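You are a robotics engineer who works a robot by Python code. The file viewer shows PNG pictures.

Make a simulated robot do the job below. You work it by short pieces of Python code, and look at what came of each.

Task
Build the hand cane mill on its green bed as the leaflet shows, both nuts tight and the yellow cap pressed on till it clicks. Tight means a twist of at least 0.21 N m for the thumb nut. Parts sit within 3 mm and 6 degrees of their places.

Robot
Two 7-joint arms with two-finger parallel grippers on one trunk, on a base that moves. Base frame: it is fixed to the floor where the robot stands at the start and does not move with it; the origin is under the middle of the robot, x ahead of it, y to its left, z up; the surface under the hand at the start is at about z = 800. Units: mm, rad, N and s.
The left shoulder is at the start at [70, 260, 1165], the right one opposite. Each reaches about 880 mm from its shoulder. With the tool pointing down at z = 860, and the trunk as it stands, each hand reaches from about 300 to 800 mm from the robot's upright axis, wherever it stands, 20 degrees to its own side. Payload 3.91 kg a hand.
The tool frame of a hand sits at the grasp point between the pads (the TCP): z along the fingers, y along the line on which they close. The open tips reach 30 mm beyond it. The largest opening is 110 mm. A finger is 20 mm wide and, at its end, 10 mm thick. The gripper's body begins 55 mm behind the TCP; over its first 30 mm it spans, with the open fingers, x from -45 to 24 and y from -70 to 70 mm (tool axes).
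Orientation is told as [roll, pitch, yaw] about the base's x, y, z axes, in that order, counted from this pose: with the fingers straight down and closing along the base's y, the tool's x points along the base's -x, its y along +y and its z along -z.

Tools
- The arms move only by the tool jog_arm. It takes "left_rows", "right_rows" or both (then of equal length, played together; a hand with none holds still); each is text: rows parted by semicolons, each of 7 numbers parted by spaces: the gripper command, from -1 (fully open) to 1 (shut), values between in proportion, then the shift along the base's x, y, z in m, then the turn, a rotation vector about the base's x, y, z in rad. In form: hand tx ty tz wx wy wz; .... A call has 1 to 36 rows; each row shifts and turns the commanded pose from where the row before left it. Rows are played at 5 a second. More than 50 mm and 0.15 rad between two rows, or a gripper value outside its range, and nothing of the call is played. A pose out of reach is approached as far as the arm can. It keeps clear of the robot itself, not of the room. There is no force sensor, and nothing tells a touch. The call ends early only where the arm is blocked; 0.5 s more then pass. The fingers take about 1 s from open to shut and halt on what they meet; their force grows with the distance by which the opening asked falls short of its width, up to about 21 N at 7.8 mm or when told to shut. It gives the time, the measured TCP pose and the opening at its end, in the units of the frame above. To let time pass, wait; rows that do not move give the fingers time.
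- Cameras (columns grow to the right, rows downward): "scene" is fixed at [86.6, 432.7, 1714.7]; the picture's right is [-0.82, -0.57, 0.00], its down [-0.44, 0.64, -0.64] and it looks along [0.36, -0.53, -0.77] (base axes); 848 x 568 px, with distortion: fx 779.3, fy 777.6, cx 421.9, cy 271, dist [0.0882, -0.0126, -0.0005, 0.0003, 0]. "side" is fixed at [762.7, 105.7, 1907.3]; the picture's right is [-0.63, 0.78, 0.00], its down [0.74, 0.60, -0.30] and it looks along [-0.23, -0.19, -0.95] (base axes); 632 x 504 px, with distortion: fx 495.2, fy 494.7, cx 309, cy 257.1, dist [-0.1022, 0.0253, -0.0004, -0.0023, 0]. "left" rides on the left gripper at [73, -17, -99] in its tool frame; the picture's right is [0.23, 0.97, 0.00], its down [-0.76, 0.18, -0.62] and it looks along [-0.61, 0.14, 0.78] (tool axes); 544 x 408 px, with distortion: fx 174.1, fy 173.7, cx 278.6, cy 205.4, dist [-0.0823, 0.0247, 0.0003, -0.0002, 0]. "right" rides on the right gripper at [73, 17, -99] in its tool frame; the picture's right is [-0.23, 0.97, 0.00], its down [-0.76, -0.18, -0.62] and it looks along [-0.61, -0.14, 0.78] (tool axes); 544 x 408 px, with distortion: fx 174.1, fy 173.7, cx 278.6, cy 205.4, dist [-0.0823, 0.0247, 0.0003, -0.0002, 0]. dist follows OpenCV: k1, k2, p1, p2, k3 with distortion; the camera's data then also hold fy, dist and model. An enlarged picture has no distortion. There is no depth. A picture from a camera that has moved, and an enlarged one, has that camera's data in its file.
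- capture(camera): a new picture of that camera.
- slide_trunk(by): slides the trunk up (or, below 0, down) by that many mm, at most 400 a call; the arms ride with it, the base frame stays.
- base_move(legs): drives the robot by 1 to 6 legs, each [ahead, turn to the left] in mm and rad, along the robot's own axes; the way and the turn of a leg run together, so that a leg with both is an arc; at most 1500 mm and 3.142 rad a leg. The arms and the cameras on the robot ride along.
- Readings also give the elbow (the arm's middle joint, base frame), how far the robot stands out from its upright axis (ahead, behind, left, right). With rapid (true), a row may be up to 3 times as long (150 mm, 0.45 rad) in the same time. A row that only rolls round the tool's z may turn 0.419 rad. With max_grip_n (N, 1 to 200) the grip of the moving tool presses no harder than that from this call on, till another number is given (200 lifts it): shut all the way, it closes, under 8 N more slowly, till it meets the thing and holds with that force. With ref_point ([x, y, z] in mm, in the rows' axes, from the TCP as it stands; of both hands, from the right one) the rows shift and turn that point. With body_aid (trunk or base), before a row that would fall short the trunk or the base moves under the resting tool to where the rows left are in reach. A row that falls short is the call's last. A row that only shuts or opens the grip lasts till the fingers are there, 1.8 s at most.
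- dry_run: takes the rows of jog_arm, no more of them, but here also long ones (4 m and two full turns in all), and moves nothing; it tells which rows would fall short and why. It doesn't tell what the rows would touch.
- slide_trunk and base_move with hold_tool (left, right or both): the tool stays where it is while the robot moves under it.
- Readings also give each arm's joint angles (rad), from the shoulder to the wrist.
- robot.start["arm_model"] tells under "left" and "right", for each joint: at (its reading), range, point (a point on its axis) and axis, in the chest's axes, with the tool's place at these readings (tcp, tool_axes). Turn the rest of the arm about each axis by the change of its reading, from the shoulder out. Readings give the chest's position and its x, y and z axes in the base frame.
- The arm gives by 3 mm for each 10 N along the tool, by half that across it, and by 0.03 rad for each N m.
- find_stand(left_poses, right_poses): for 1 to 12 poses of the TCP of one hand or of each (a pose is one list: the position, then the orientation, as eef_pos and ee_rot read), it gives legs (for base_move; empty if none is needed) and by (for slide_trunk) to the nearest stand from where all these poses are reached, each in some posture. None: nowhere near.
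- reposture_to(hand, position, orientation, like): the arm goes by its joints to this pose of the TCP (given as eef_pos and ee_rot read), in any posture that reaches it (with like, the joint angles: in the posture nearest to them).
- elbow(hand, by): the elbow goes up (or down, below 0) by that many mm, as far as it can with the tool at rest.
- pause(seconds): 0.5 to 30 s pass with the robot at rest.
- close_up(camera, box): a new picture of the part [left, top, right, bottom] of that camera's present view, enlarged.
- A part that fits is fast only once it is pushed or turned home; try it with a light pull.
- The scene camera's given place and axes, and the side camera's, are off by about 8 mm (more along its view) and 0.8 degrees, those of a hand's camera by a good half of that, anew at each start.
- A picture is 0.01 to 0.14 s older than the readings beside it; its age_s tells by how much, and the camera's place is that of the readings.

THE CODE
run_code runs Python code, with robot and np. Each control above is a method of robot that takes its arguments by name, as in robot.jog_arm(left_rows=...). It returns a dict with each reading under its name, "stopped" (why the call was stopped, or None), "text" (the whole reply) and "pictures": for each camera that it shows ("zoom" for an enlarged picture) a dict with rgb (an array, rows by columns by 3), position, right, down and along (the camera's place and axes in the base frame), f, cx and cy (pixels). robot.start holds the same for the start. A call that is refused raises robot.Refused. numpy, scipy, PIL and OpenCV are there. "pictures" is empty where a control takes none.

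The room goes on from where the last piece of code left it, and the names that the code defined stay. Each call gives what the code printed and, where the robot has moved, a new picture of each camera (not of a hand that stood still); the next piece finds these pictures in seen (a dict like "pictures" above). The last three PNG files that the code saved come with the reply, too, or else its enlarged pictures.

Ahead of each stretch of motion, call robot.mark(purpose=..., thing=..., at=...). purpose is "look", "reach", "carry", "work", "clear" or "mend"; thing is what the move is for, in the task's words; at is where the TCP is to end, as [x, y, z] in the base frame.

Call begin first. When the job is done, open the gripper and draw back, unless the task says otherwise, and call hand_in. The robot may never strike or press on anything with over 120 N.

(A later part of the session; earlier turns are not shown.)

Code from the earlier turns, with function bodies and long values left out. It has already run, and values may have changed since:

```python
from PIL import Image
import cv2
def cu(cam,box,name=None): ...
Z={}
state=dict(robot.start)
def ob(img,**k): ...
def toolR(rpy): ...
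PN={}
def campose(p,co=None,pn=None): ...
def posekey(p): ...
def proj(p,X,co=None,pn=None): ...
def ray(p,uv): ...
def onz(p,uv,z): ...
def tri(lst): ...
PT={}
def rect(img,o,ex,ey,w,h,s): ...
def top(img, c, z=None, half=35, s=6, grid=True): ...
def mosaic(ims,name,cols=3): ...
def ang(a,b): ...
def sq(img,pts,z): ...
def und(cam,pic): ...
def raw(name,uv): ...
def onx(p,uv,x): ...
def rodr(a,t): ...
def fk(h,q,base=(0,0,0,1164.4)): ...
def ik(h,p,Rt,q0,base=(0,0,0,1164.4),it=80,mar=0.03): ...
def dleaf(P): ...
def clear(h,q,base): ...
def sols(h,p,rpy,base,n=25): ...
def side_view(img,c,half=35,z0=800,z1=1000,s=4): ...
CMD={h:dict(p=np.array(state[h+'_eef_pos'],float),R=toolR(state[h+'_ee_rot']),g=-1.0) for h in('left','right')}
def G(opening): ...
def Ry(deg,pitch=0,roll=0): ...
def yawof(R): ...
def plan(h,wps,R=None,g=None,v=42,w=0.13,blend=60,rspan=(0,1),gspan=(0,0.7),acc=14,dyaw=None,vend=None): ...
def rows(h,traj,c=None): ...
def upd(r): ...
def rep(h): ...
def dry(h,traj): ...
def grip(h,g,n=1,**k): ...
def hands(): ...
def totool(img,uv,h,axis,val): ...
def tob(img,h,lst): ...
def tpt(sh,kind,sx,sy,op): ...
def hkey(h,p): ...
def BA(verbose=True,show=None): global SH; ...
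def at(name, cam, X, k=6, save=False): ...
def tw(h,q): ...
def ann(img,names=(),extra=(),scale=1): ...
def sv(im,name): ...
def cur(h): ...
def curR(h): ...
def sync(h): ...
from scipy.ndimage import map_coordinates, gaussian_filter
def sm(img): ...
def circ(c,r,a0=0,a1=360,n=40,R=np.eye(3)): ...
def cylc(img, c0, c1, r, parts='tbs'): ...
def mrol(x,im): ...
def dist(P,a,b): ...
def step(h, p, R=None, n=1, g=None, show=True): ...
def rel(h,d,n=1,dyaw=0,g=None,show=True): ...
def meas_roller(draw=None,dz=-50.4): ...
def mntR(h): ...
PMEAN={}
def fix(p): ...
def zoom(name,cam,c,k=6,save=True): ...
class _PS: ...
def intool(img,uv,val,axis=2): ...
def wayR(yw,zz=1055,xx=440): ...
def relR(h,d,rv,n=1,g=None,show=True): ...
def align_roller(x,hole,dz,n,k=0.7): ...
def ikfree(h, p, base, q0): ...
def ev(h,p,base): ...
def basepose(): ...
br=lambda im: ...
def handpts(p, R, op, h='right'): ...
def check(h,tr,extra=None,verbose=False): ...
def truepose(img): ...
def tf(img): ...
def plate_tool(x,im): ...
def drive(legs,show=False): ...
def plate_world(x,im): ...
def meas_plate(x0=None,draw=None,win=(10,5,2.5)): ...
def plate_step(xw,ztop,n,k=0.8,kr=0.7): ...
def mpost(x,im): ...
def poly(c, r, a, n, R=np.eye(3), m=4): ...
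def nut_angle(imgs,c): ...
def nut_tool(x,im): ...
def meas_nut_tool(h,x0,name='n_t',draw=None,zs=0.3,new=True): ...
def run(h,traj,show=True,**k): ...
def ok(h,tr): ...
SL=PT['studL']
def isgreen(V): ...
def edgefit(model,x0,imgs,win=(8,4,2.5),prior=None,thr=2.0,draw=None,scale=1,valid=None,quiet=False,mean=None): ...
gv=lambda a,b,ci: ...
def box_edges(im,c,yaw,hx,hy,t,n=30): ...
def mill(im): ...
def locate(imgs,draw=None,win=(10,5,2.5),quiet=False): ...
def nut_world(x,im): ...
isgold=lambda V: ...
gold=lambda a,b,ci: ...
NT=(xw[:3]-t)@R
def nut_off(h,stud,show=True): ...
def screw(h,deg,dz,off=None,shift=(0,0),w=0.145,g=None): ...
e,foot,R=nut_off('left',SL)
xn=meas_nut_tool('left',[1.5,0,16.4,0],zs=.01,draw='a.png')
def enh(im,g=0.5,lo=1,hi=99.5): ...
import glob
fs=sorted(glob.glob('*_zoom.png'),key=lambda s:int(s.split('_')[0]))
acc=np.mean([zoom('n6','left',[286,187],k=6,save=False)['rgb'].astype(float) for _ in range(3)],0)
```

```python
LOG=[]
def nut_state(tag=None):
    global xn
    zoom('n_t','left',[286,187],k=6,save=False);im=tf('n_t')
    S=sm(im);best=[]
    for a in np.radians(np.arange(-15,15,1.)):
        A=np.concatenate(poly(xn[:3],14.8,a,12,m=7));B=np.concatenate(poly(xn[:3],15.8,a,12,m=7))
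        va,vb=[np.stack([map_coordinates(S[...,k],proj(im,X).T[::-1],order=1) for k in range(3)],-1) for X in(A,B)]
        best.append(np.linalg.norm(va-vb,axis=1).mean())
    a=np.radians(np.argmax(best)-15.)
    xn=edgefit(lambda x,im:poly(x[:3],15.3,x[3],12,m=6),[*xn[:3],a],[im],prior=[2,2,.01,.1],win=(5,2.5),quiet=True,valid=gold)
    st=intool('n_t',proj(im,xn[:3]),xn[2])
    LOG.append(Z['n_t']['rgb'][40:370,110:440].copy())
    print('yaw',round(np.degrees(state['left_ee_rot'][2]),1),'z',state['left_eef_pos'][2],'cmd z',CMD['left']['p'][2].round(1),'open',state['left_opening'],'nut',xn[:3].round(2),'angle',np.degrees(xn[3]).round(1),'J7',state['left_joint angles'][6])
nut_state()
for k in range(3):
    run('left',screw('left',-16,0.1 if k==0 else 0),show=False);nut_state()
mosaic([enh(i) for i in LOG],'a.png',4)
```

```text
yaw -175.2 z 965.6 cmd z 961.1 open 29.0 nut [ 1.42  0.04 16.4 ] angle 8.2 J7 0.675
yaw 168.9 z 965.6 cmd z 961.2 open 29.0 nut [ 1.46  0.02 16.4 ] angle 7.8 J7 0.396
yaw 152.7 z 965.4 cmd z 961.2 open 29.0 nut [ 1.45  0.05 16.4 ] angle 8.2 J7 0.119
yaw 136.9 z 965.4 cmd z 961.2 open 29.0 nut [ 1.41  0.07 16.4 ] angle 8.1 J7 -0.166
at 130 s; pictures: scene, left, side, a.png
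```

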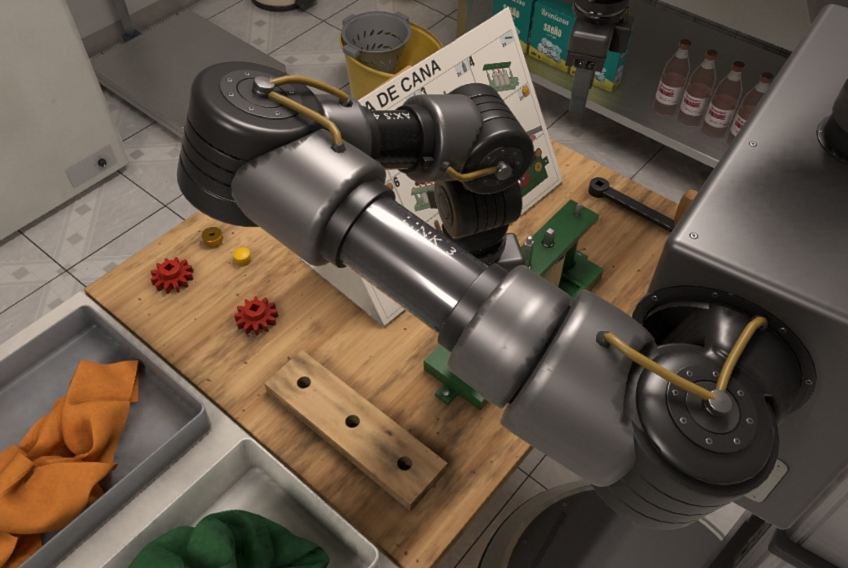

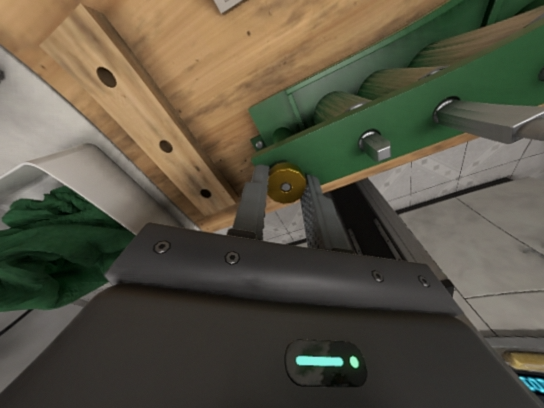

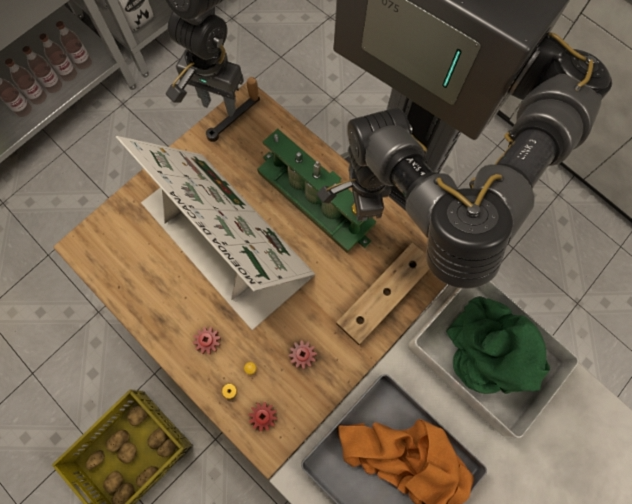

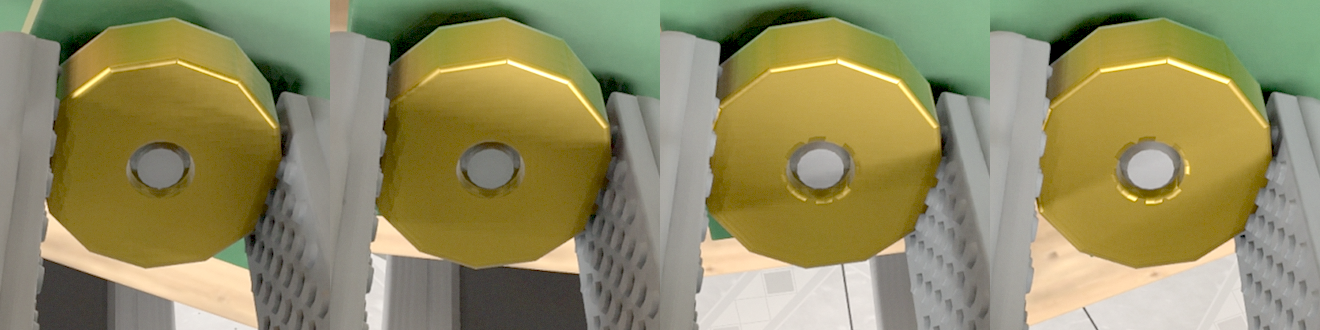

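```python
LOG=[]
run('left',screw('left',-152,0),show=False);nut_state()
e,foot,R=nut_off('left',SL)
at('r_l5','right',SL+[0,0,0],save=True);sv(cv2.resize(enh(LOG[0]),None,fx=2,fy=2),'a.png')
```

```text
yaw -15.2 z 963.5 cmd z 961.2 open 29.0 nut [ 1.35  0.05 16.4 ] angle 8.3 J7 -2.831
foot [370.18 -61.85 932.  ] off [-0.07  0.07] rpy [ -0.06   0.09 -15.23]
at 134 s; pictures: scene, left, side, r_l5.png, a.png
```

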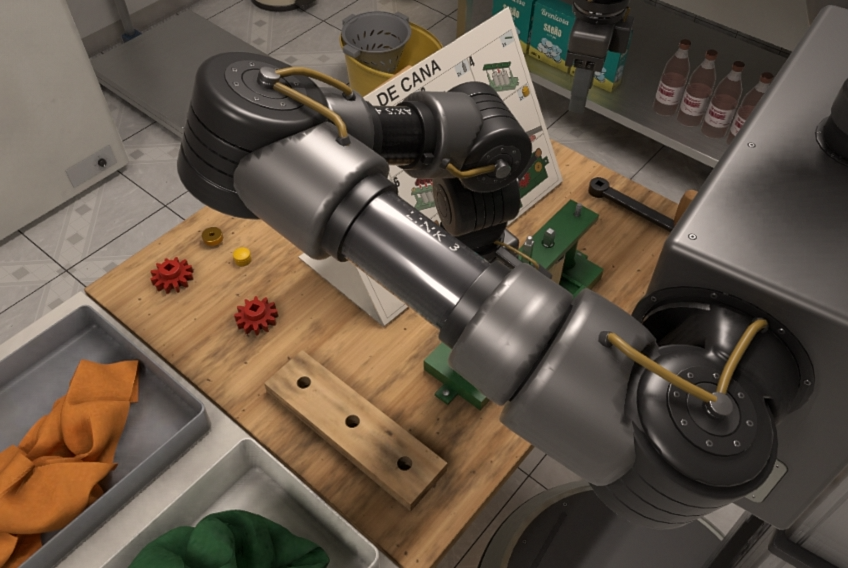

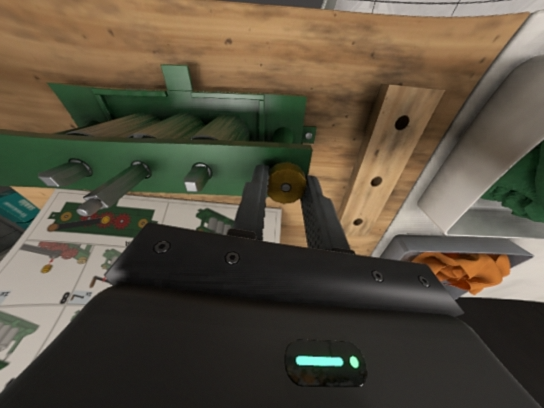

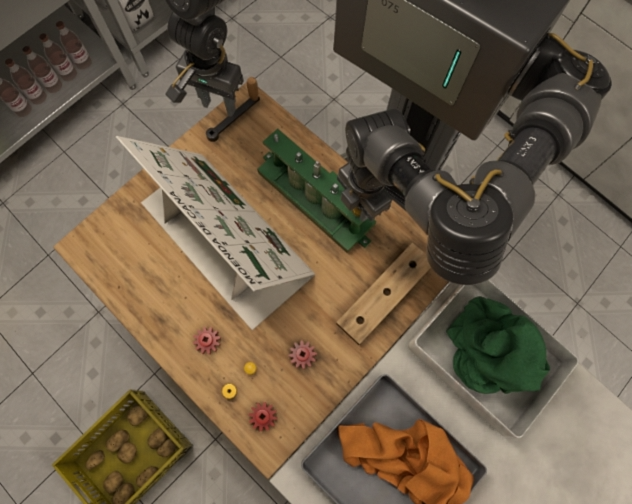

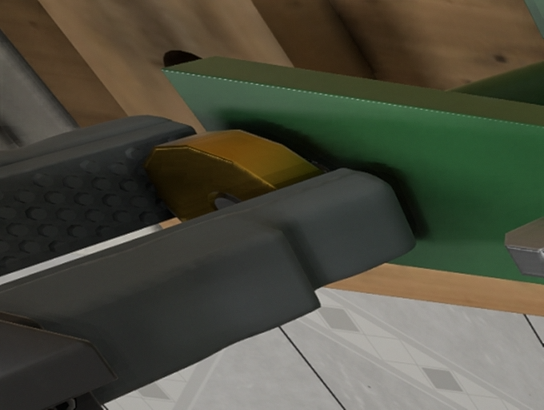

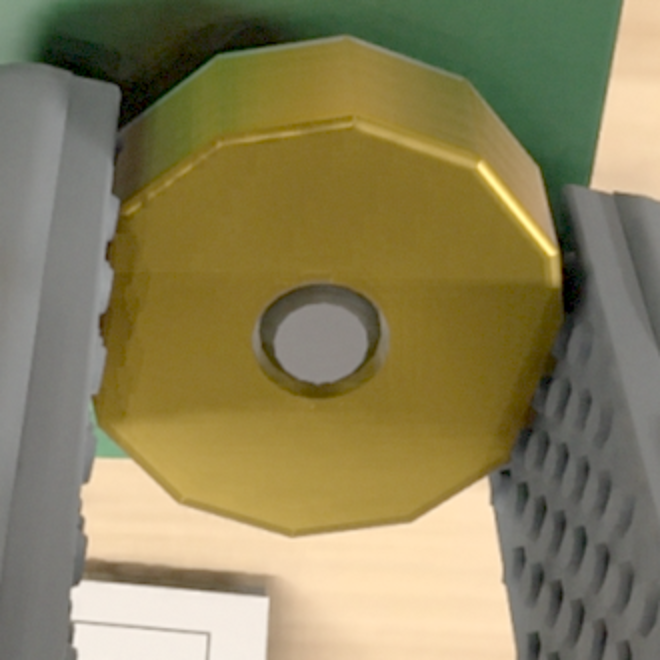

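```python
def roll(h,deg,w=0.40,g=None):
    c=CMD[h];a=np.radians(deg);n=int(np.ceil(abs(a)/w))+1
    wts=np.ones(n);wts[0]=wts[-1]=0.5;f=np.cumsum(wts)/wts.sum();ax=-c['R'][:,2]
    return [(c['g'] if g is None else g,c['p'].copy(),rodr(ax,a*x)@c['R']) for x in f]
def hand_pose(h='left'):
    zoom('nb',h,[260,165],k=2.2,save=False);zoom('nc',h,[283,150],k=4,save=False)
    return locate(['nb','nc'],quiet=True)
def rewind(stud,ztop,deg):
    h='left';c=CMD[h];o=c['R']@np.array([xn[0],xn[1],0])
    rel(h,[o[0],o[1],0.8],g=G(42),show=False)
    tr=roll(h,deg);assert ok(h,tr);run(h,tr,show=False)
    t,R=hand_pose(h);q=(np.array([stud[0],stud[1],ztop])-t)@R;print('hand',t.round(2),yawof(R).round(2),'nut in tool',q.round(2),'J7',state['left_joint angles'][6])
    return t,R,q
t,R,q=rewind(SL,947.7,321.5)
xn[:3]=q;LOG=[];nut_state();sv(cv2.resize(enh(LOG[0]),None,fx=2,fy=2),'a.png')
at('r_l5','right',SL+[0,0,0],save=True)
```

```text
16 every row is in reach
hand [370.59 -61.38 963.47] [  0.14   0.13 -53.71] nut in tool [-0.07 -0.67 15.77] J7 2.789
yaw -53.7 z 964.3 cmd z 962.0 open 42.3 nut [-0.48 -0.31 15.77] angle -0.2 J7 2.789
at 139 s; pictures: scene, left, side, a.png, r_l5.png
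```

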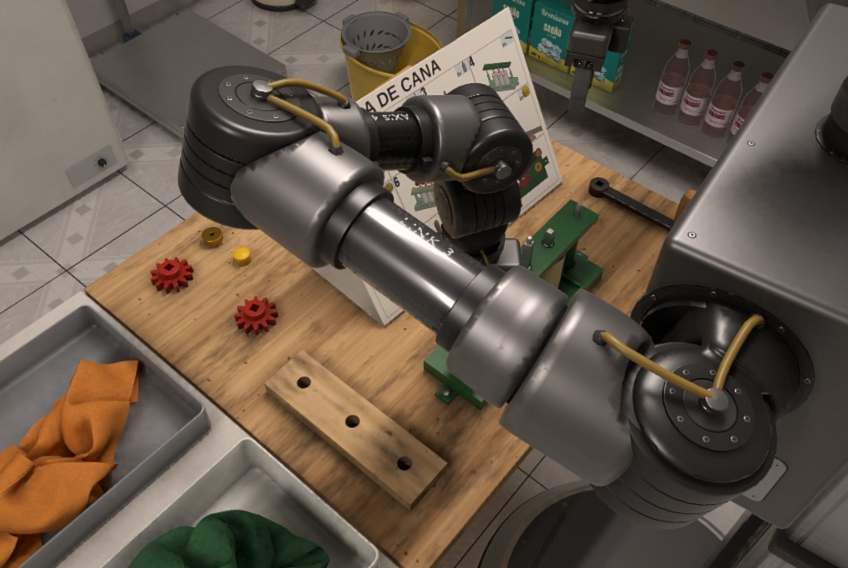

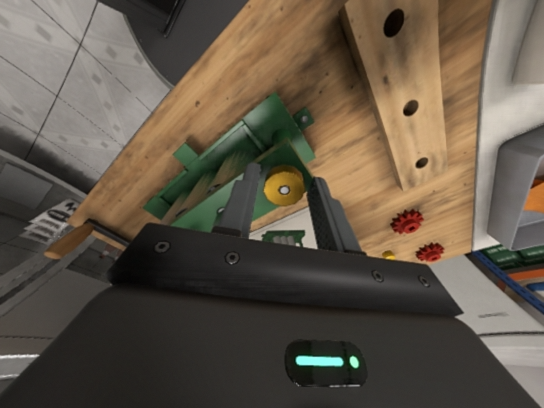

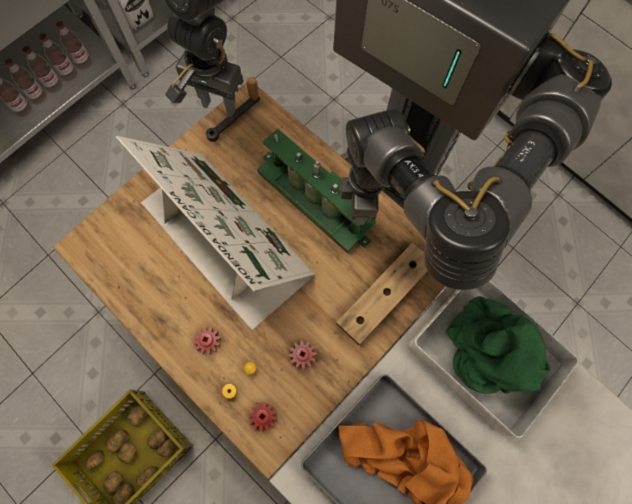

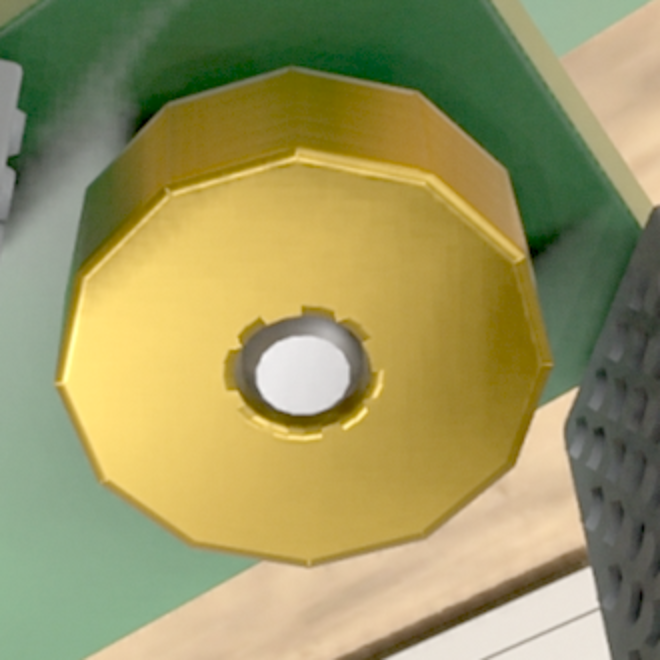

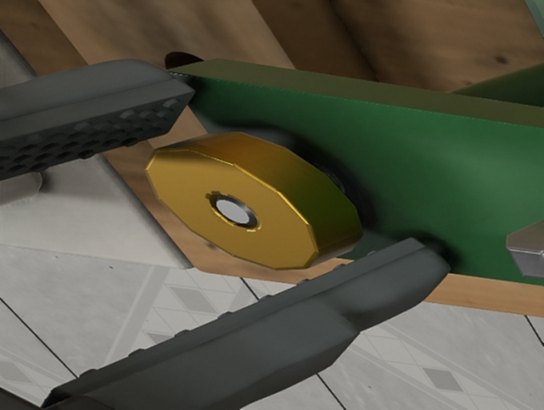

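```python
def stroke(deg,shift=(0,0),press=-1.0,w=0.38):
    c=CMD['left'];p=c['p']+[shift[0],shift[1],0]
    run('left',[(G(35),p,c['R']),(1.0,p,c['R'])],show=False)
    c=CMD['left'];p2=c['p']+[0,0,press]
    run('left',[(1.0,p2,c['R'])]+[(g,p2,R) for g,_,R in roll('left',deg,w)],show=False)
def nut_height(stud):
    t,R=hand_pose('left');nut_state();c,d=ray('n_t',proj('n_t@',xn[:3]))
    # top of the nut: where its line of sight meets the stud's axis
    im=Z['n_t'];c,d=ray('n_t',proj('n_t@',xn[:3]));s=((stud[:2]-c[:2])@d[:2])/(d[:2]@d[:2]);X=c+s*d
    print('hand',t.round(2),yawof(R).round(2),'nut top z',X[2].round(2));return t,R,X[2]
LOG=[]
stroke(-322,shift=(-0.3,-0.25))
t,R,zt=nut_height(SL)
at('r_l5','right',SL+[0,0,0],save=True);sv(cv2.resize(enh(LOG[0]),None,fx=2,fy=2),'a.png')
```

```text
yaw -15.9 z 961.0 cmd z 961.0 open 29.1 nut [-0.79  0.21 15.77] angle -8.2 J7 -2.836
hand [370.5  -61.8  961.57] [ -0.19   0.12 -15.85] nut top z 947.55
at 143 s; pictures: scene, left, side, r_l5.png, a.png
```

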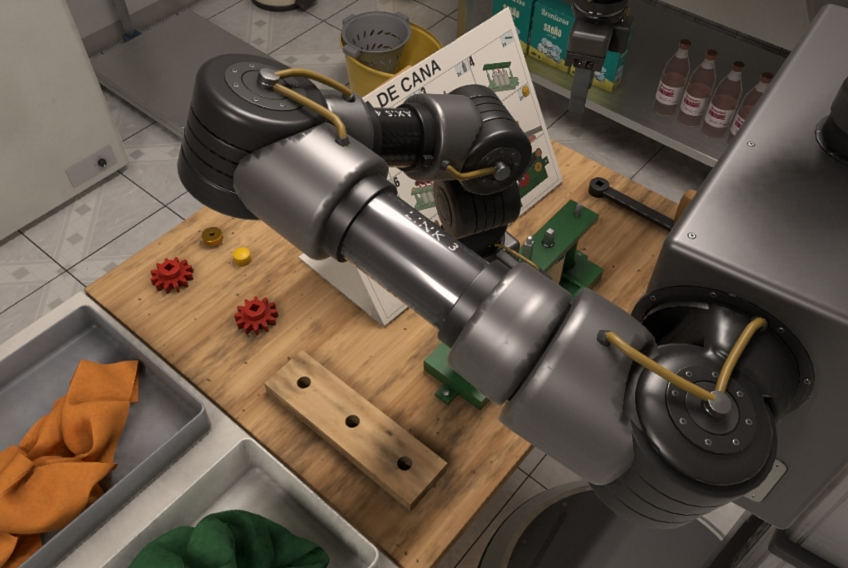

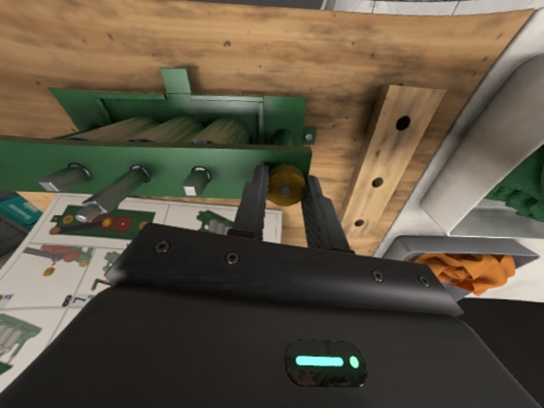

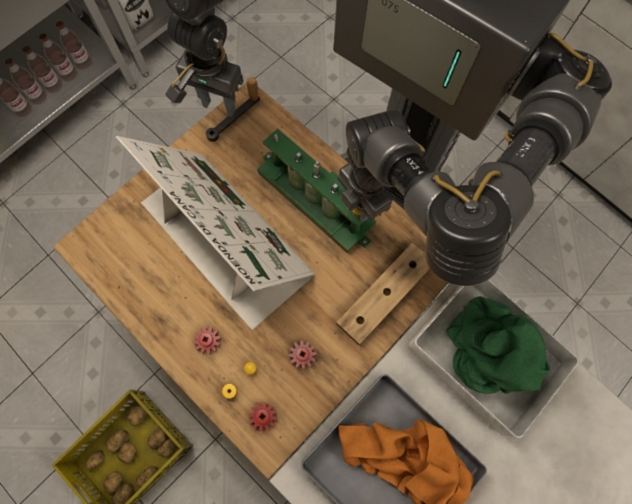

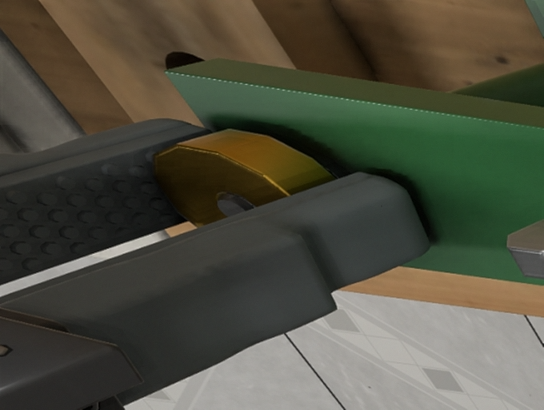

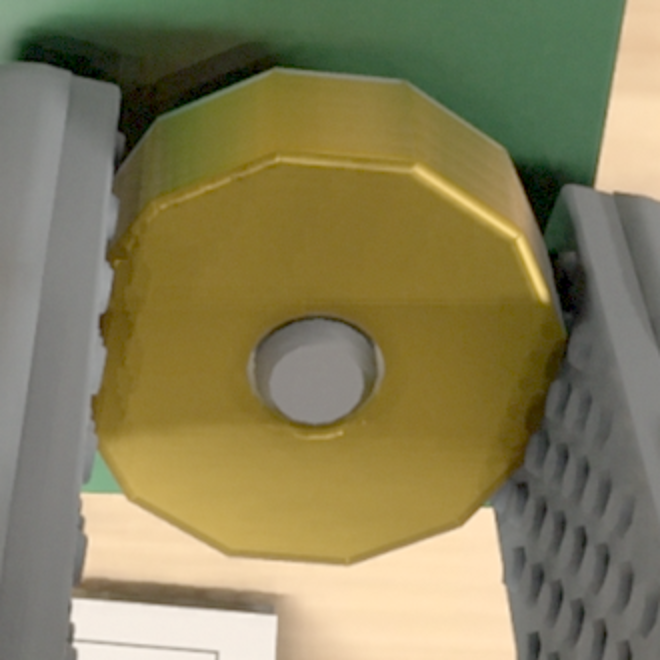

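```python
def stud_out(show=True):
    # how far the stud's end stands out of the nut, from the parallax in the hand camera
    im='n_t@';best=None;S=sm(im)
    for dz in np.arange(-2,6,0.1):
        c=xn[:3]-[0,0,dz];A,B=circ(c,2.8,0,350,36),circ(c,3.5,0,350,36)
        va,vb=[np.stack([map_coordinates(S[...,k],proj(im,X).T[::-1],order=1) for k in range(3)],-1) for X in(A,B)]
        s=np.linalg.norm(va-vb,axis=1).mean()
        if best is None or s>best[0]: best=(s,dz)
    if show: print('stud out',round(best[1],1))
    return best[1]
stud_out()
xn[:2]=0
t,R,q=rewind(SL,945.7,330)
xn[:3]=q;LOG=[];nut_state();stud_out()
sh=(R@[xn[0],xn[1],0])[:2]*0.6
stroke(-255,shift=sh);nut_state();stud_out()
for k in range(2):
    run('left',roll('left',-37,w=0.25),show=False);nut_state();stud_out();t,R=hand_pose();print('   yaw lag',(yawof(R)[2]-yawof(CMD['left']['R'])[2]).round(2),'z',t[2].round(2))
mosaic([enh(i) for i in LOG],'a.png',4)
```

```text
stud out 0.6
16 every row is in reach
hand [370.86 -62.05 962.86] [  0.19   0.1  -45.55] nut in tool [ 0.69 -0.41 17.16] J7 2.929
yaw -45.6 z 963.0 cmd z 961.8 open 42.3 nut [ 0.24  0.01 17.16] angle -7.1 J7 2.929
stud out 1.4
yaw 59.0 z 961.5 cmd z 960.8 open 31.0 nut [-0.09  0.46 17.16] angle -8.8 J7 -1.527
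stud out 2.5
yaw 21.9 z 961.4 cmd z 960.8 open 31.0 nut [-0.67  0.52 17.16] angle -8.6 J7 -2.173
stud out 1.7
   yaw lag -0.63 z 961.86
yaw -15.0 z 961.3 cmd z 960.8 open 31.0 nut [-0.85  0.33 17.16] angle -9.6 J7 -2.82
stud out 1.8
   yaw lag -0.47 z 961.7
at 155 s; pictures: scene, side, a.png
```

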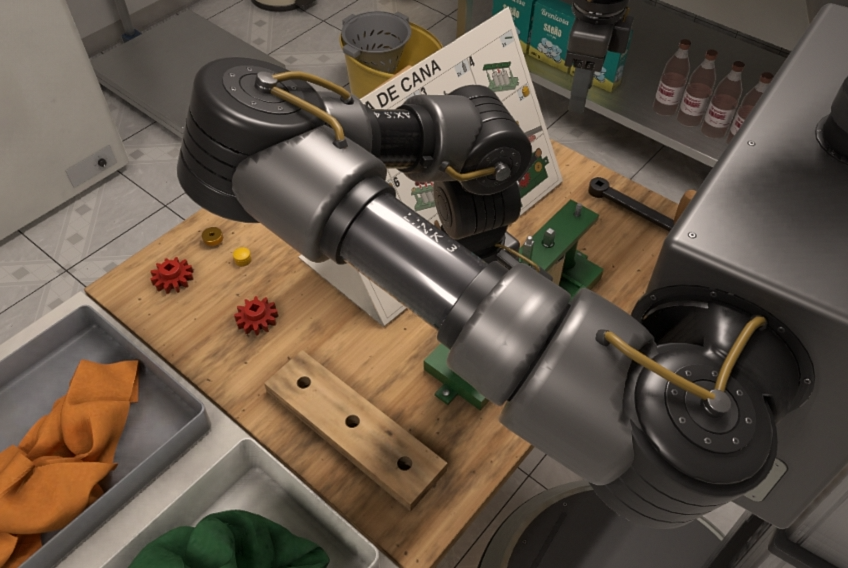

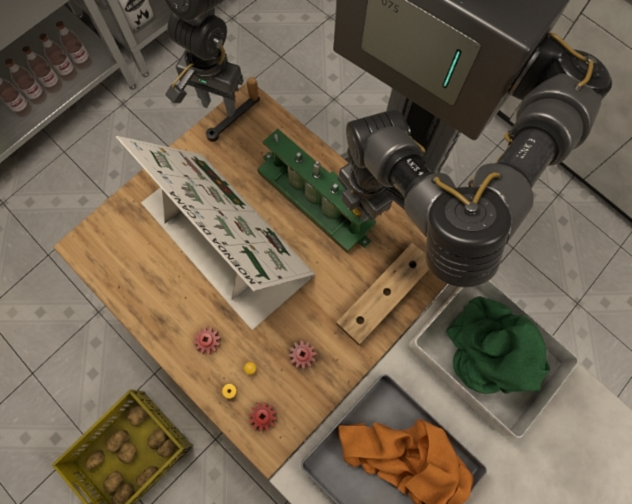

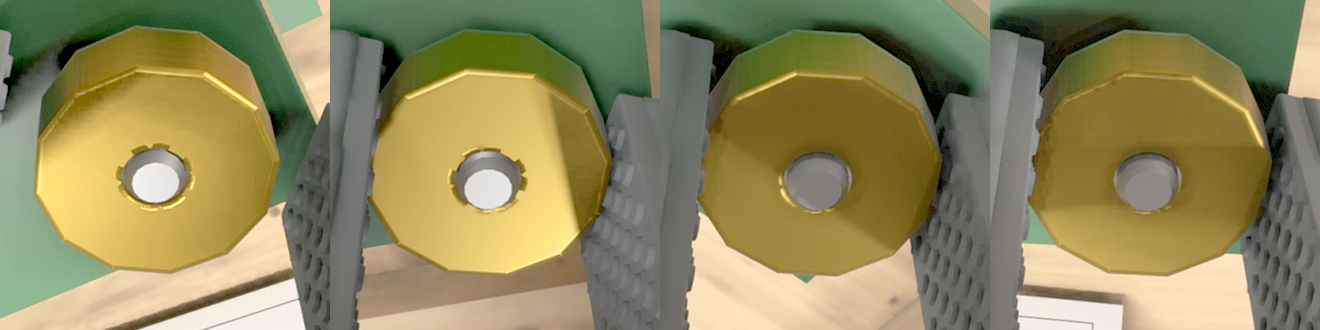

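```python
def nut_top(stud,z0,draw=None,cams=('right',)):
    t,R=hand_pose('left');imgs=['nc']
    for c in cams:
        at('nr_'+c,c,[stud[0],stud[1],z0]);imgs.append('nr_'+c)
        if c=='right':
            at('nr2','right',(stud+PT['hM']+[0,0,104])/2,k=3);locate(['nr_right','nr2'],quiet=True)
    a=np.radians(yawof(R)[2])-xn[3]
    x=edgefit(lambda x,im:poly(x[:3],15.3,x[3],12,m=6),[stud[0],stud[1],z0,a],imgs,valid=gold,win=(6,3,2),prior=[.15,.15,3,.1],draw=draw,quiet=True)
    print('nut top',x[:3].round(2),'flat at',round(np.degrees(x[3])%30,1));return x
xn[:2]=0
t,R,q=rewind(SL,945,330)
xn[:3]=q;LOG=[];nut_state();stud_out()
x=nut_top(SL,945,'a.png')
```

```text
16 every row is in reach
hand [369.87 -62.19 963.03] [  0.11   0.16 -44.65] nut in tool [ 0.08  0.42 18.03] J7 2.951
yaw -44.6 z 962.5 cmd z 961.6 open 41.6 nut [-0.42  0.85 18.03] angle -9.5 J7 2.951
stud out 2.5
nut top [370.2  -61.61 945.72] flat at 24.1
at 159 s; pictures: scene, left, side, a.png
```

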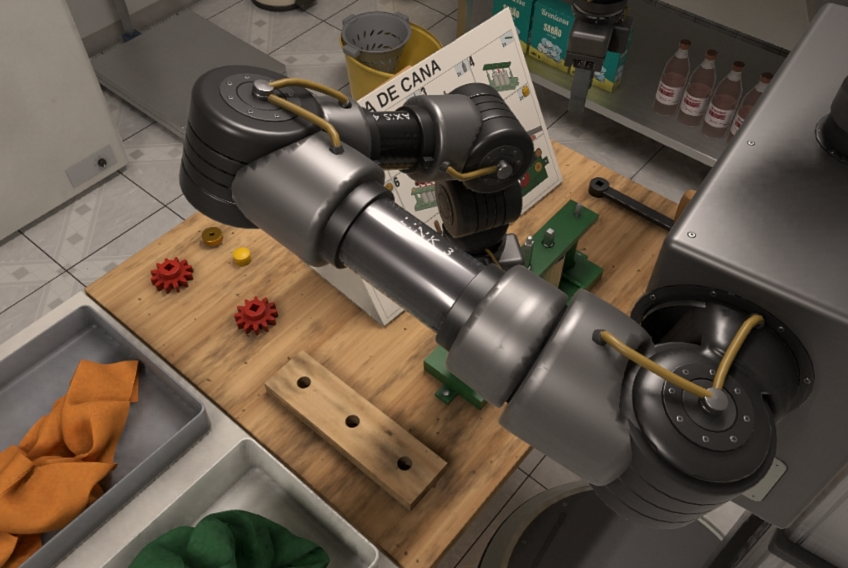

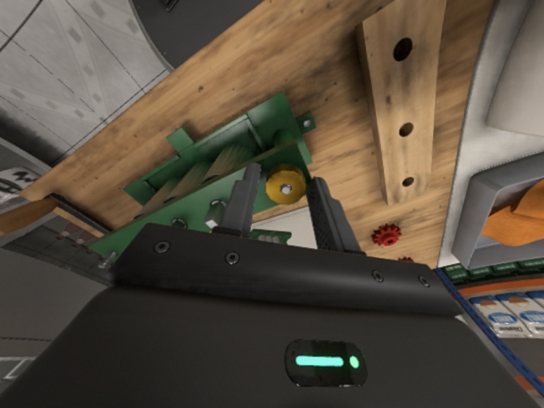

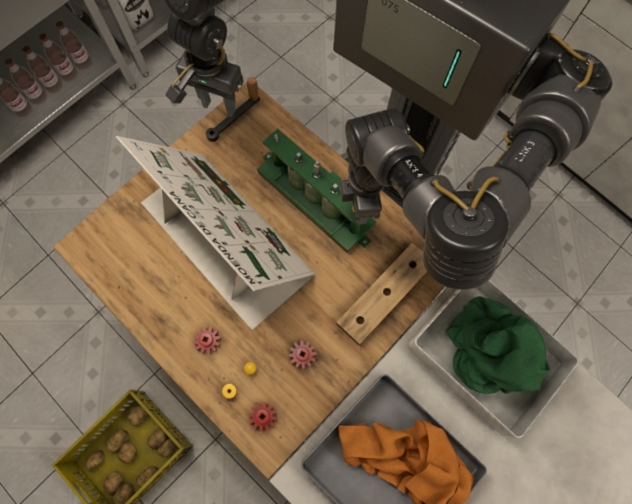

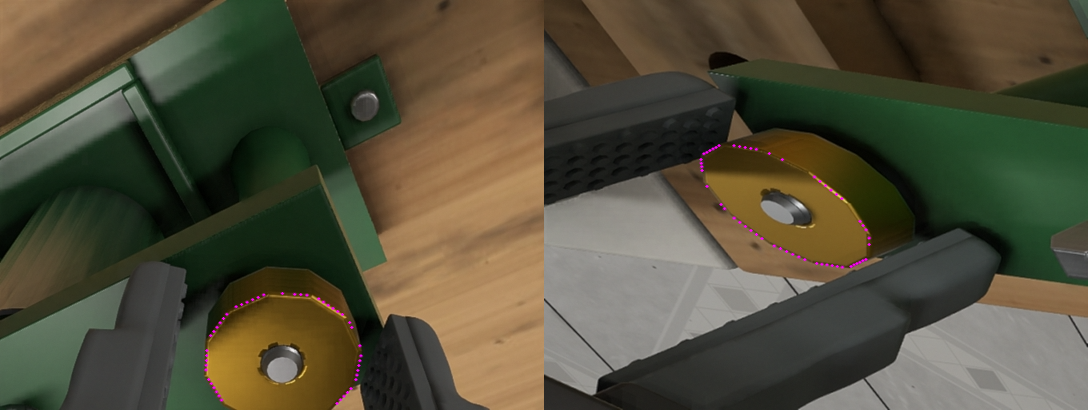

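```python
t,R=truepose('nc');sh=(SL[:2]-t[:2])*0.6
LOG=[]
stroke(-329,shift=sh,press=-0.9);nut_state();stud_out()
xn[:2]=0
t,R,q=rewind(SL,944.6,329)
xn[:3]=q;nut_state();stud_out()
x=nut_top(SL,944.6,'a.png')
```

```text
yaw -14.2 z 961.2 cmd z 960.7 open 31.1 nut [-1.25  0.72 18.03] angle 13.4 J7 -2.81
stud out -0.5
16 every row is in reach
hand [370.44 -62.01 961.49] [  0.14  -0.06 -44.74] nut in tool [ 0.42 -0.12 16.89] J7 2.946
yaw -44.7 z 961.7 cmd z 961.5 open 42.0 nut [ 0.46  0.21 16.89] angle -9.3 J7 2.946
stud out 3.5
nut top [370.13 -61.55 944.49] flat at 24.6
at 168 s; pictures: scene, side, a.png
```

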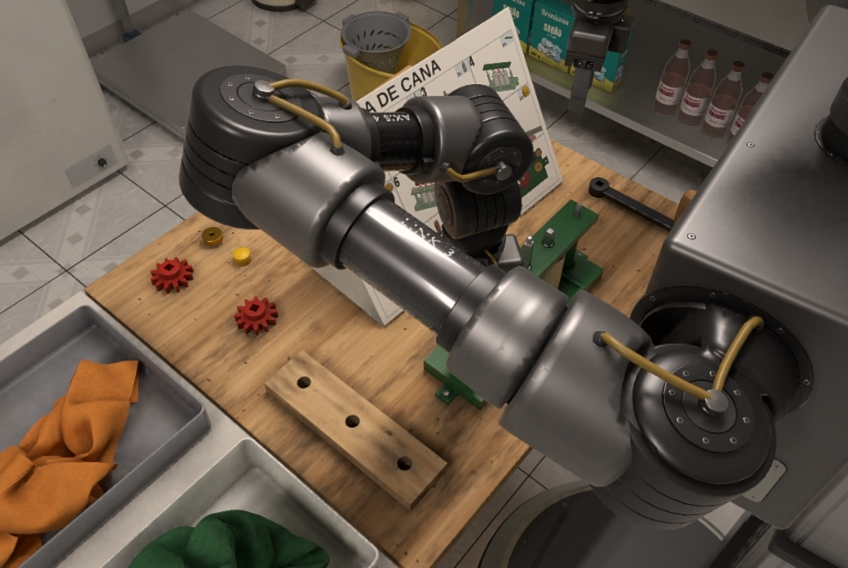

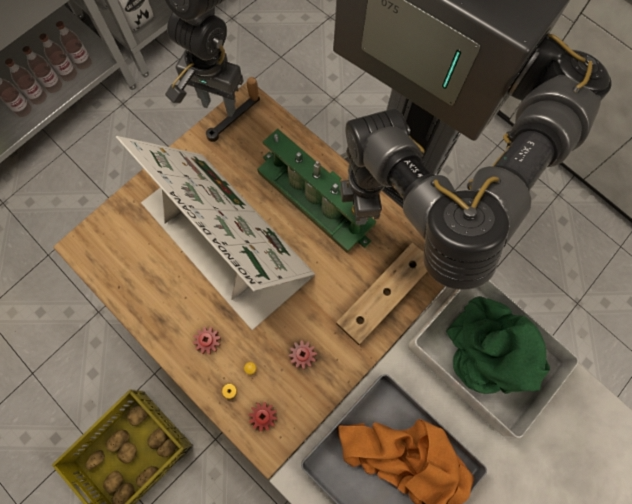

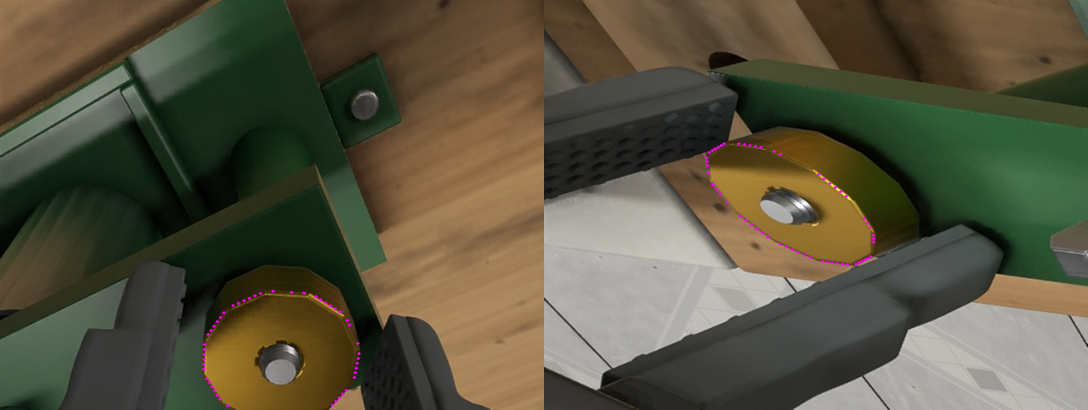

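```python
t,R=truepose('nc');sh=(SL[:2]-t[:2])*0.6
LOG=[];xn[:3]=[0,0.2,17.0]
def lag():
    t,R=hand_pose();d=(yawof(R)[2]-yawof(CMD['left']['R'])[2]+180)%360-180;d2=(np.degrees(state['left_ee_rot'][2])-yawof(CMD['left']['R'])[2]+180)%360-180
    print('   yaw lag',d.round(2),'by reading',d2.round(2),'z',t[2].round(2));return d
stroke(-140,shift=sh,press=-0.5);nut_state();lag()
for k in range(4):
    run('left',roll('left',-20,w=0.2),show=False);xn[:3]=[0,0.2,17.0];nut_state();d=lag()
    if d>0.2: break
mosaic([enh(i) for i in LOG],'a.png',3)
```

```text
yaw 175.2 z 961.4 cmd z 961.0 open 29.0 nut [-0.76  0.12 17.  ] angle -0.6 J7 0.51
   yaw lag -0.22 by reading -0.29 z 962.04
yaw 155.6 z 961.4 cmd z 961.0 open 29.0 nut [-0.64  0.01 17.  ] angle -7.2 J7 0.162
   yaw lag 0.15 by reading 0.12 z 961.22
yaw 135.6 z 960.9 cmd z 961.0 open 30.8 nut [-0.51 -0.07 17.  ] angle 5.4 J7 -0.185
   yaw lag 0.05 by reading 0.06 z 961.43
yaw 115.1 z 962.1 cmd z 961.0 open 30.2 nut [ 0.29  0.11 17.  ] angle 8.7 J7 -0.543
   yaw lag -0.34 by reading -0.39 z 962.04
yaw 95.5 z 963.2 cmd z 961.0 open 30.7 nut [ 0.97  0.32 17.  ] angle 1.6 J7 -0.888
   yaw lag -0.02 by reading -0.05 z 962.36
at 177 s; pictures: scene, left, side, a.png
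```

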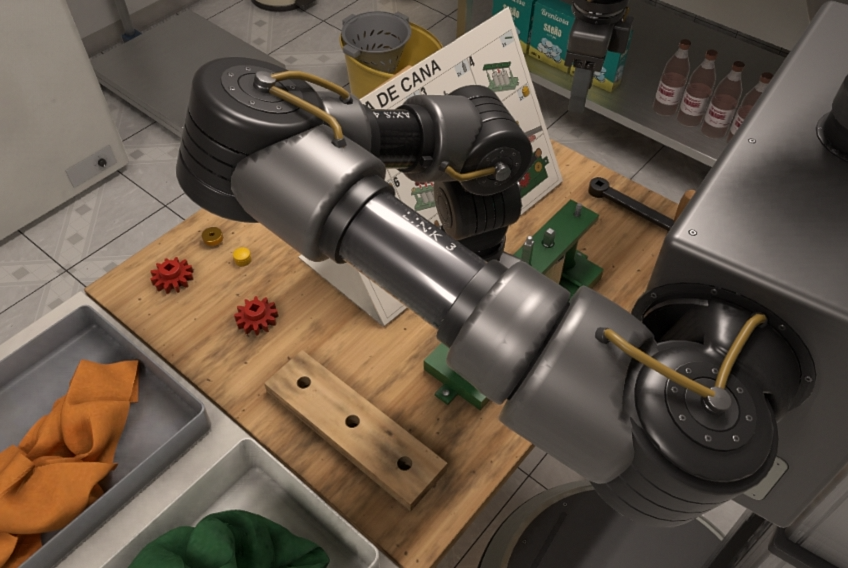

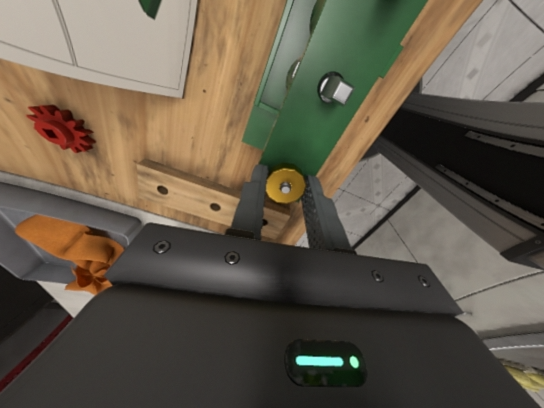

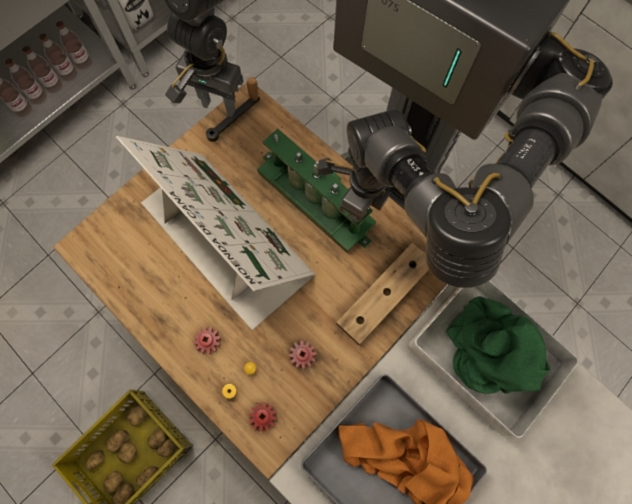

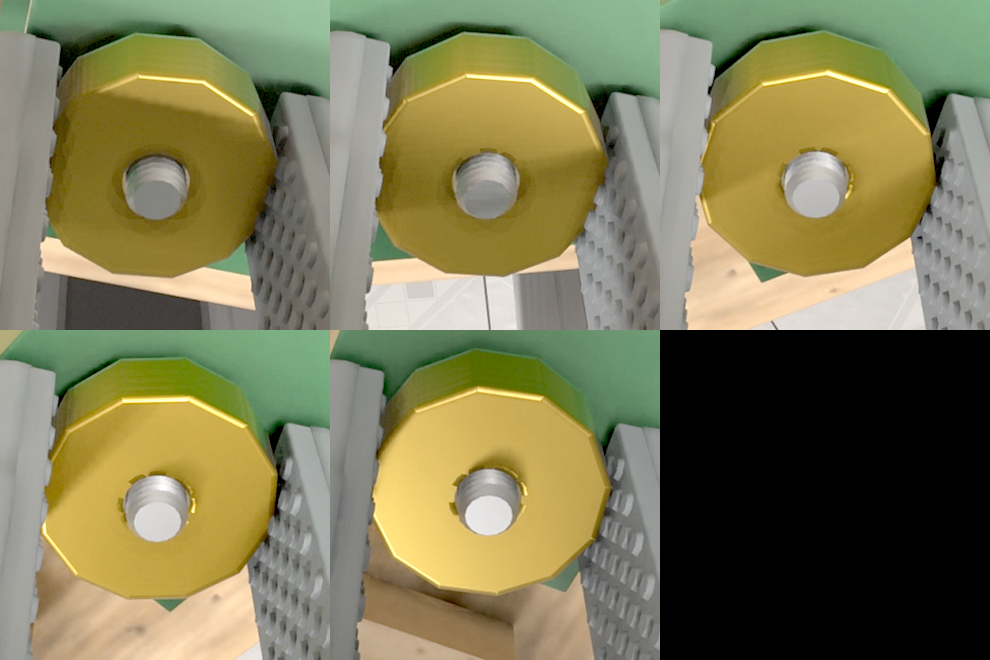

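```python
def shot(h='left'): return zoom('sb',h,[272,110],k=2,save=False)
def fine_yaw(h='left',n=2):
    o=[]
    for k in range(n):
        t,R=hand_pose(h);o.append(np.r_[t,yawof(R)])
    return np.mean(o,0)
def locate(imgs,draw=None,win=(10,5,2.5),quiet=False,prior=(.5,.5,.5,.001,.001,.003)):
    key=posekey(Z[imgs[0]]);M={im:mill(im) for im in imgs}
    def model(x,im): PN[key]=np.array(x);return M[im]
    x=edgefit(model,PMEAN[key],imgs,valid=gv,prior=list(prior),draw=draw,win=win,quiet=True)
    t,R=truepose(imgs[0])
    if not quiet: print('located',t.round(2),yawof(R).round(2),'corr',x[:3].round(2),np.degrees(x[3:]).round(2))
    return t,R
a=fine_yaw();print(a.round(3),state['left_ee_rot'],state['left_joint angles'])
grip('left',G(42))
b=fine_yaw();print(b.round(3),state['left_ee_rot'],state['left_joint angles'],'spring-back deg',(b-a)[5].round(3),'N m',(np.radians(a-b)[5]/0.03).round(2))
xn[:3]=[0.3,0.2,17.5];nut_state();x=nut_top(SL,943.9,'a.png')
```

```text
[369.95  -61.028 962.376  -0.231   0.406  95.504] [-0.003, 0.008, 1.666] [1.801, 0.066, -1.901, 2.286, -1.182, -0.033, -0.888]
left t 178.5 pos [370.5, -62.2, 963.4] rpy [-0.23  0.46 94.94] open 41.6 err [-0.5 -1.5  2.4] [-0.35 -0.03 -0.56] q [1.803, 0.063, -1.899, 2.285, -1.182, -0.031, -0.897] elb [468.2, 134.5, 1320.4] chest [28.3, -130.0, 1241.4]
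[369.655 -61.744 963.134  -0.197   0.382  94.898] [-0.004, 0.008, 1.657] [1.803, 0.063, -1.899, 2.285, -1.182, -0.031, -0.897] spring-back deg -0.606 N m 0.35
yaw 94.9 z 963.4 cmd z 961.0 open 41.6 nut [ 0.99 -0.14 17.5 ] angle -5.1 J7 -0.897
nut top [369.99 -61.76 943.88] flat at 9.6
at 179 s; pictures: scene, left, side, a.png
```

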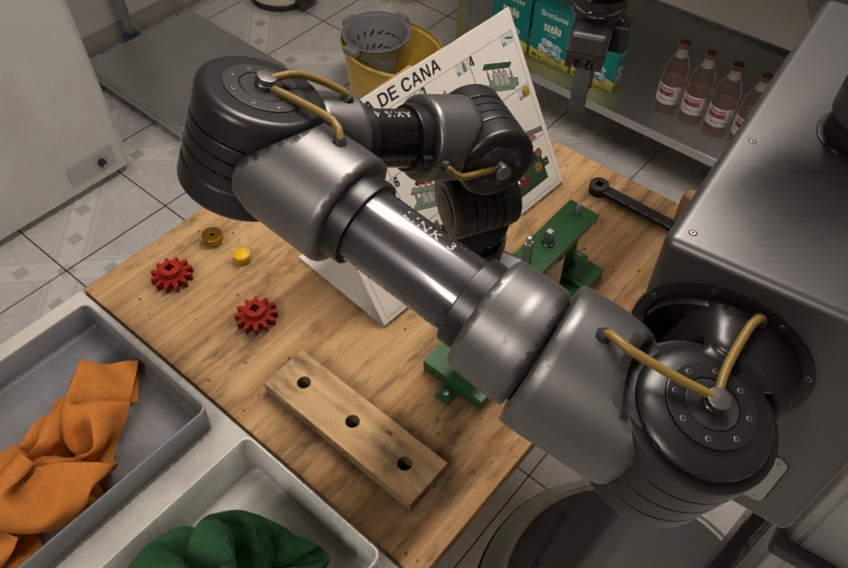

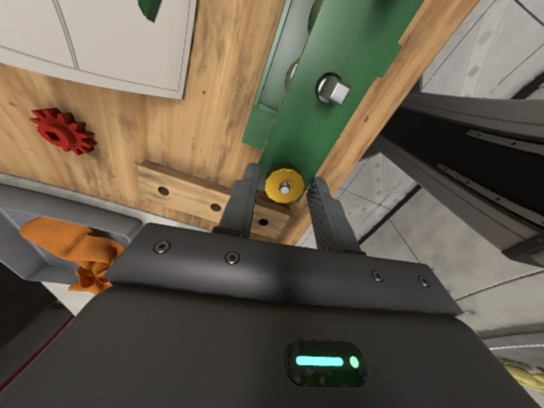

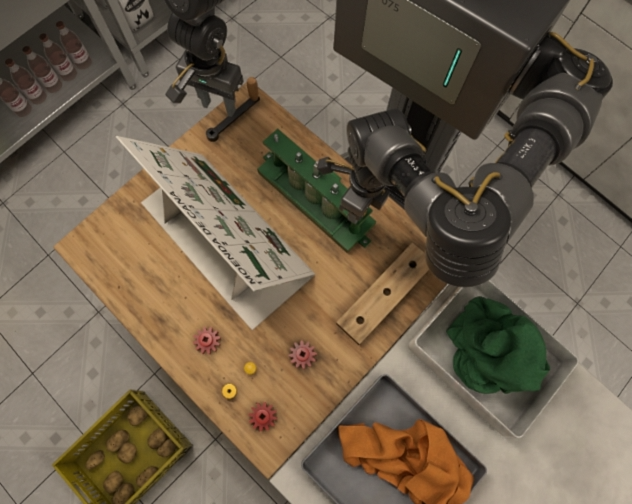

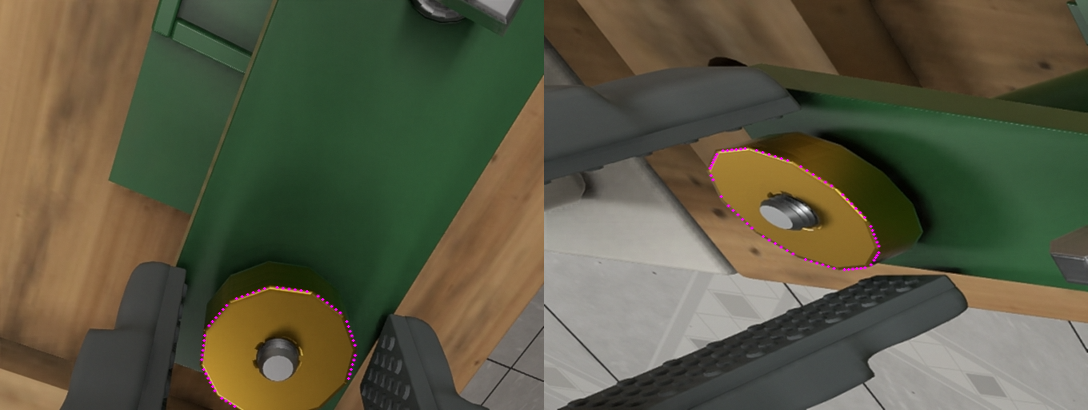

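```python
bx,by,_,_=basepose()
for hd in(-14,-18,-32,-38,-44):
    for z in(1180,1240):
        b=(bx,by,np.radians(hd),z)
        T=dict(GA=(781,-158,845),N2=(831,-45,833),GB=(826,44,845),sR=(348,-311,962),hR=(354,-240,972),hRup=(354,-240,1040)) if hd<-25 else dict(cap=(766,-42,835),GB=(826,44,845),hL=(364,-133,972),hLup=(364,-133,1040),hMup=(359,-186,1050))
        print(hd,z,{n:ev('left',p,b) for n,p in T.items()})
```

```text
-14 1180 {'cap': ' 62- 65(0.6)', 'GB': '   -    ', 'hL': '233-233(2.4)', 'hLup': '267-267(2.4)', 'hMup': '269-269(2.2)'}
-14 1240 {'cap': '   -    ', 'GB': '   -    ', 'hL': '233-233(2.4)', 'hLup': '267-267(2.4)', 'hMup': '269-269(2.3)'}
-18 1180 {'cap': ' 75- 82(0.9)', 'GB': '   -    ', 'hL': '233-233(2.5)', 'hLup': '267-267(2.5)', 'hMup': '269-269(2.3)'}
-18 1240 {'cap': ' 75- 78(0.7)', 'GB': '   -    ', 'hL': '233-233(2.4)', 'hLup': '267-267(2.5)', 'hMup': '269-269(2.3)'}
-32 1180 {'GA': ' 85- 86(1.0)', 'N2': '104-107(0.8)', 'GB': '170-173(0.9)', 'sR': '217-217(2.1)', 'hR': '227-227(2.4)', 'hRup': '261-261(2.4)'}
-32 1240 {'GA': ' 90- 90(0.9)', 'N2': ' 95-103(0.6)', 'GB': '168-170(0.8)', 'sR': '217-217(2.1)', 'hR': '227-227(2.3)', 'hRup': '261-261(2.4)'}
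-38 1180 {'GA': ' 95- 98(1.2)', 'N2': '122-124(1.0)', 'GB': '179-182(1.1)', 'sR': '217-217(2.2)', 'hR': '   -    ', 'hRup': '260-261(2.5)'}
-38 1240 {'GA': '101-103(1.1)', 'N2': '121-123(0.9)', 'GB': '179-181(1.0)', 'sR': '217-217(2.2)', 'hR': '227-227(2.4)', 'hRup': '   -    '}
-44 1180 {'GA': '103-106(1.3)', 'N2': '132-134(1.1)', 'GB': '186-186(1.2)', 'sR': '217-217(2.3)', 'hR': '   -    ', 'hRup': '   -    '}
-44 1240 {'GA': '110-111(1.2)', 'N2': '133-135(1.0)', 'GB': '185-185(1.1)', 'sR': '217-217(2.3)', 'hR': '   -    ', 'hRup': '   -    '}
at 179 s; pictures: none, as the robot has not moved
```

```python
CMD['left']['p']=b_=np.array([369.7,-61.7,963.1]);CMD['left']['R']=Ry(94.9,0.38,-0.2)
robot.mark(purpose='clear',thing='near thumb nut',at=[SL[0],SL[1],1020])
tr=plan('left',[[369.7,-61.7,1040],[625,70,1045]],R=Ry(160),g=G(46),blend=40,rspan=(0.2,1),v=42,acc=9)
assert ok('left',tr);check('left',tr)
run('left',tr)
N2=PT['N2']
robot.mark(purpose='reach',thing='far thumb nut',at=[N2[0],N2[1],833])
r=robot.base_move(legs=[[0,float(np.radians(-43)-state['robot x, y, heading'][2])]],hold_tool='left');upd(r);print(r['text'])
sync('left');sync('right')
```

```text
15 every row is in reach
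hand-leaflet 92 arm axis-leaflet 164
left t 182.0 pos [624.7, 70.7, 1043.6] rpy [ -0.23   0.06 160.49] open 45.6 err [-0.3  0.7 -1.4] [ 0.2  -0.13  0.49] q [1.939, 0.293, -2.061, 1.408, -1.257, 0.403, -0.838] elb [442.2, 224.4, 1359.7] chest [28.5, -128.6, 1237.8]
clock: 187.5
left_eef_pos: [622.7, 74.1, 1044.3]
left_ee_rot: [0.002, 0.001, 2.801]
left_opening: 45.6
left_joint angles: [2.288, 1.227, -2.244, 2.054, -1.477, 0.202, -0.6]
left_elbow: [515.1, 283.3, 1325.5]
right_eef_pos: [205.2, -564.2, 1074.6]
right_ee_rot: [-0.003, 0.0, 2.861]
right_opening: 44.4
right_joint angles: [2.313, 0.709, -2.196, 2.426, -1.098, 0.284, -0.234]
right_elbow: [31.4, -703.5, 1432.9]
trunk travel left (down, up): [-750.0, 190.0]
robot x, y, heading: [24.8, -128.2, -0.549]
stands out: [494.0, 284.0, 687.0, 567.0]
chest position: [28.7, -128.9, 1239.4]
chest axes: [[0.851, -0.5252, -0.0002], [0.5252, 0.851, -0.0001], [0.0002, 0.0, 1.0]]
cut short: leg 1
at 188 s; pictures: scene, right, left, side
```

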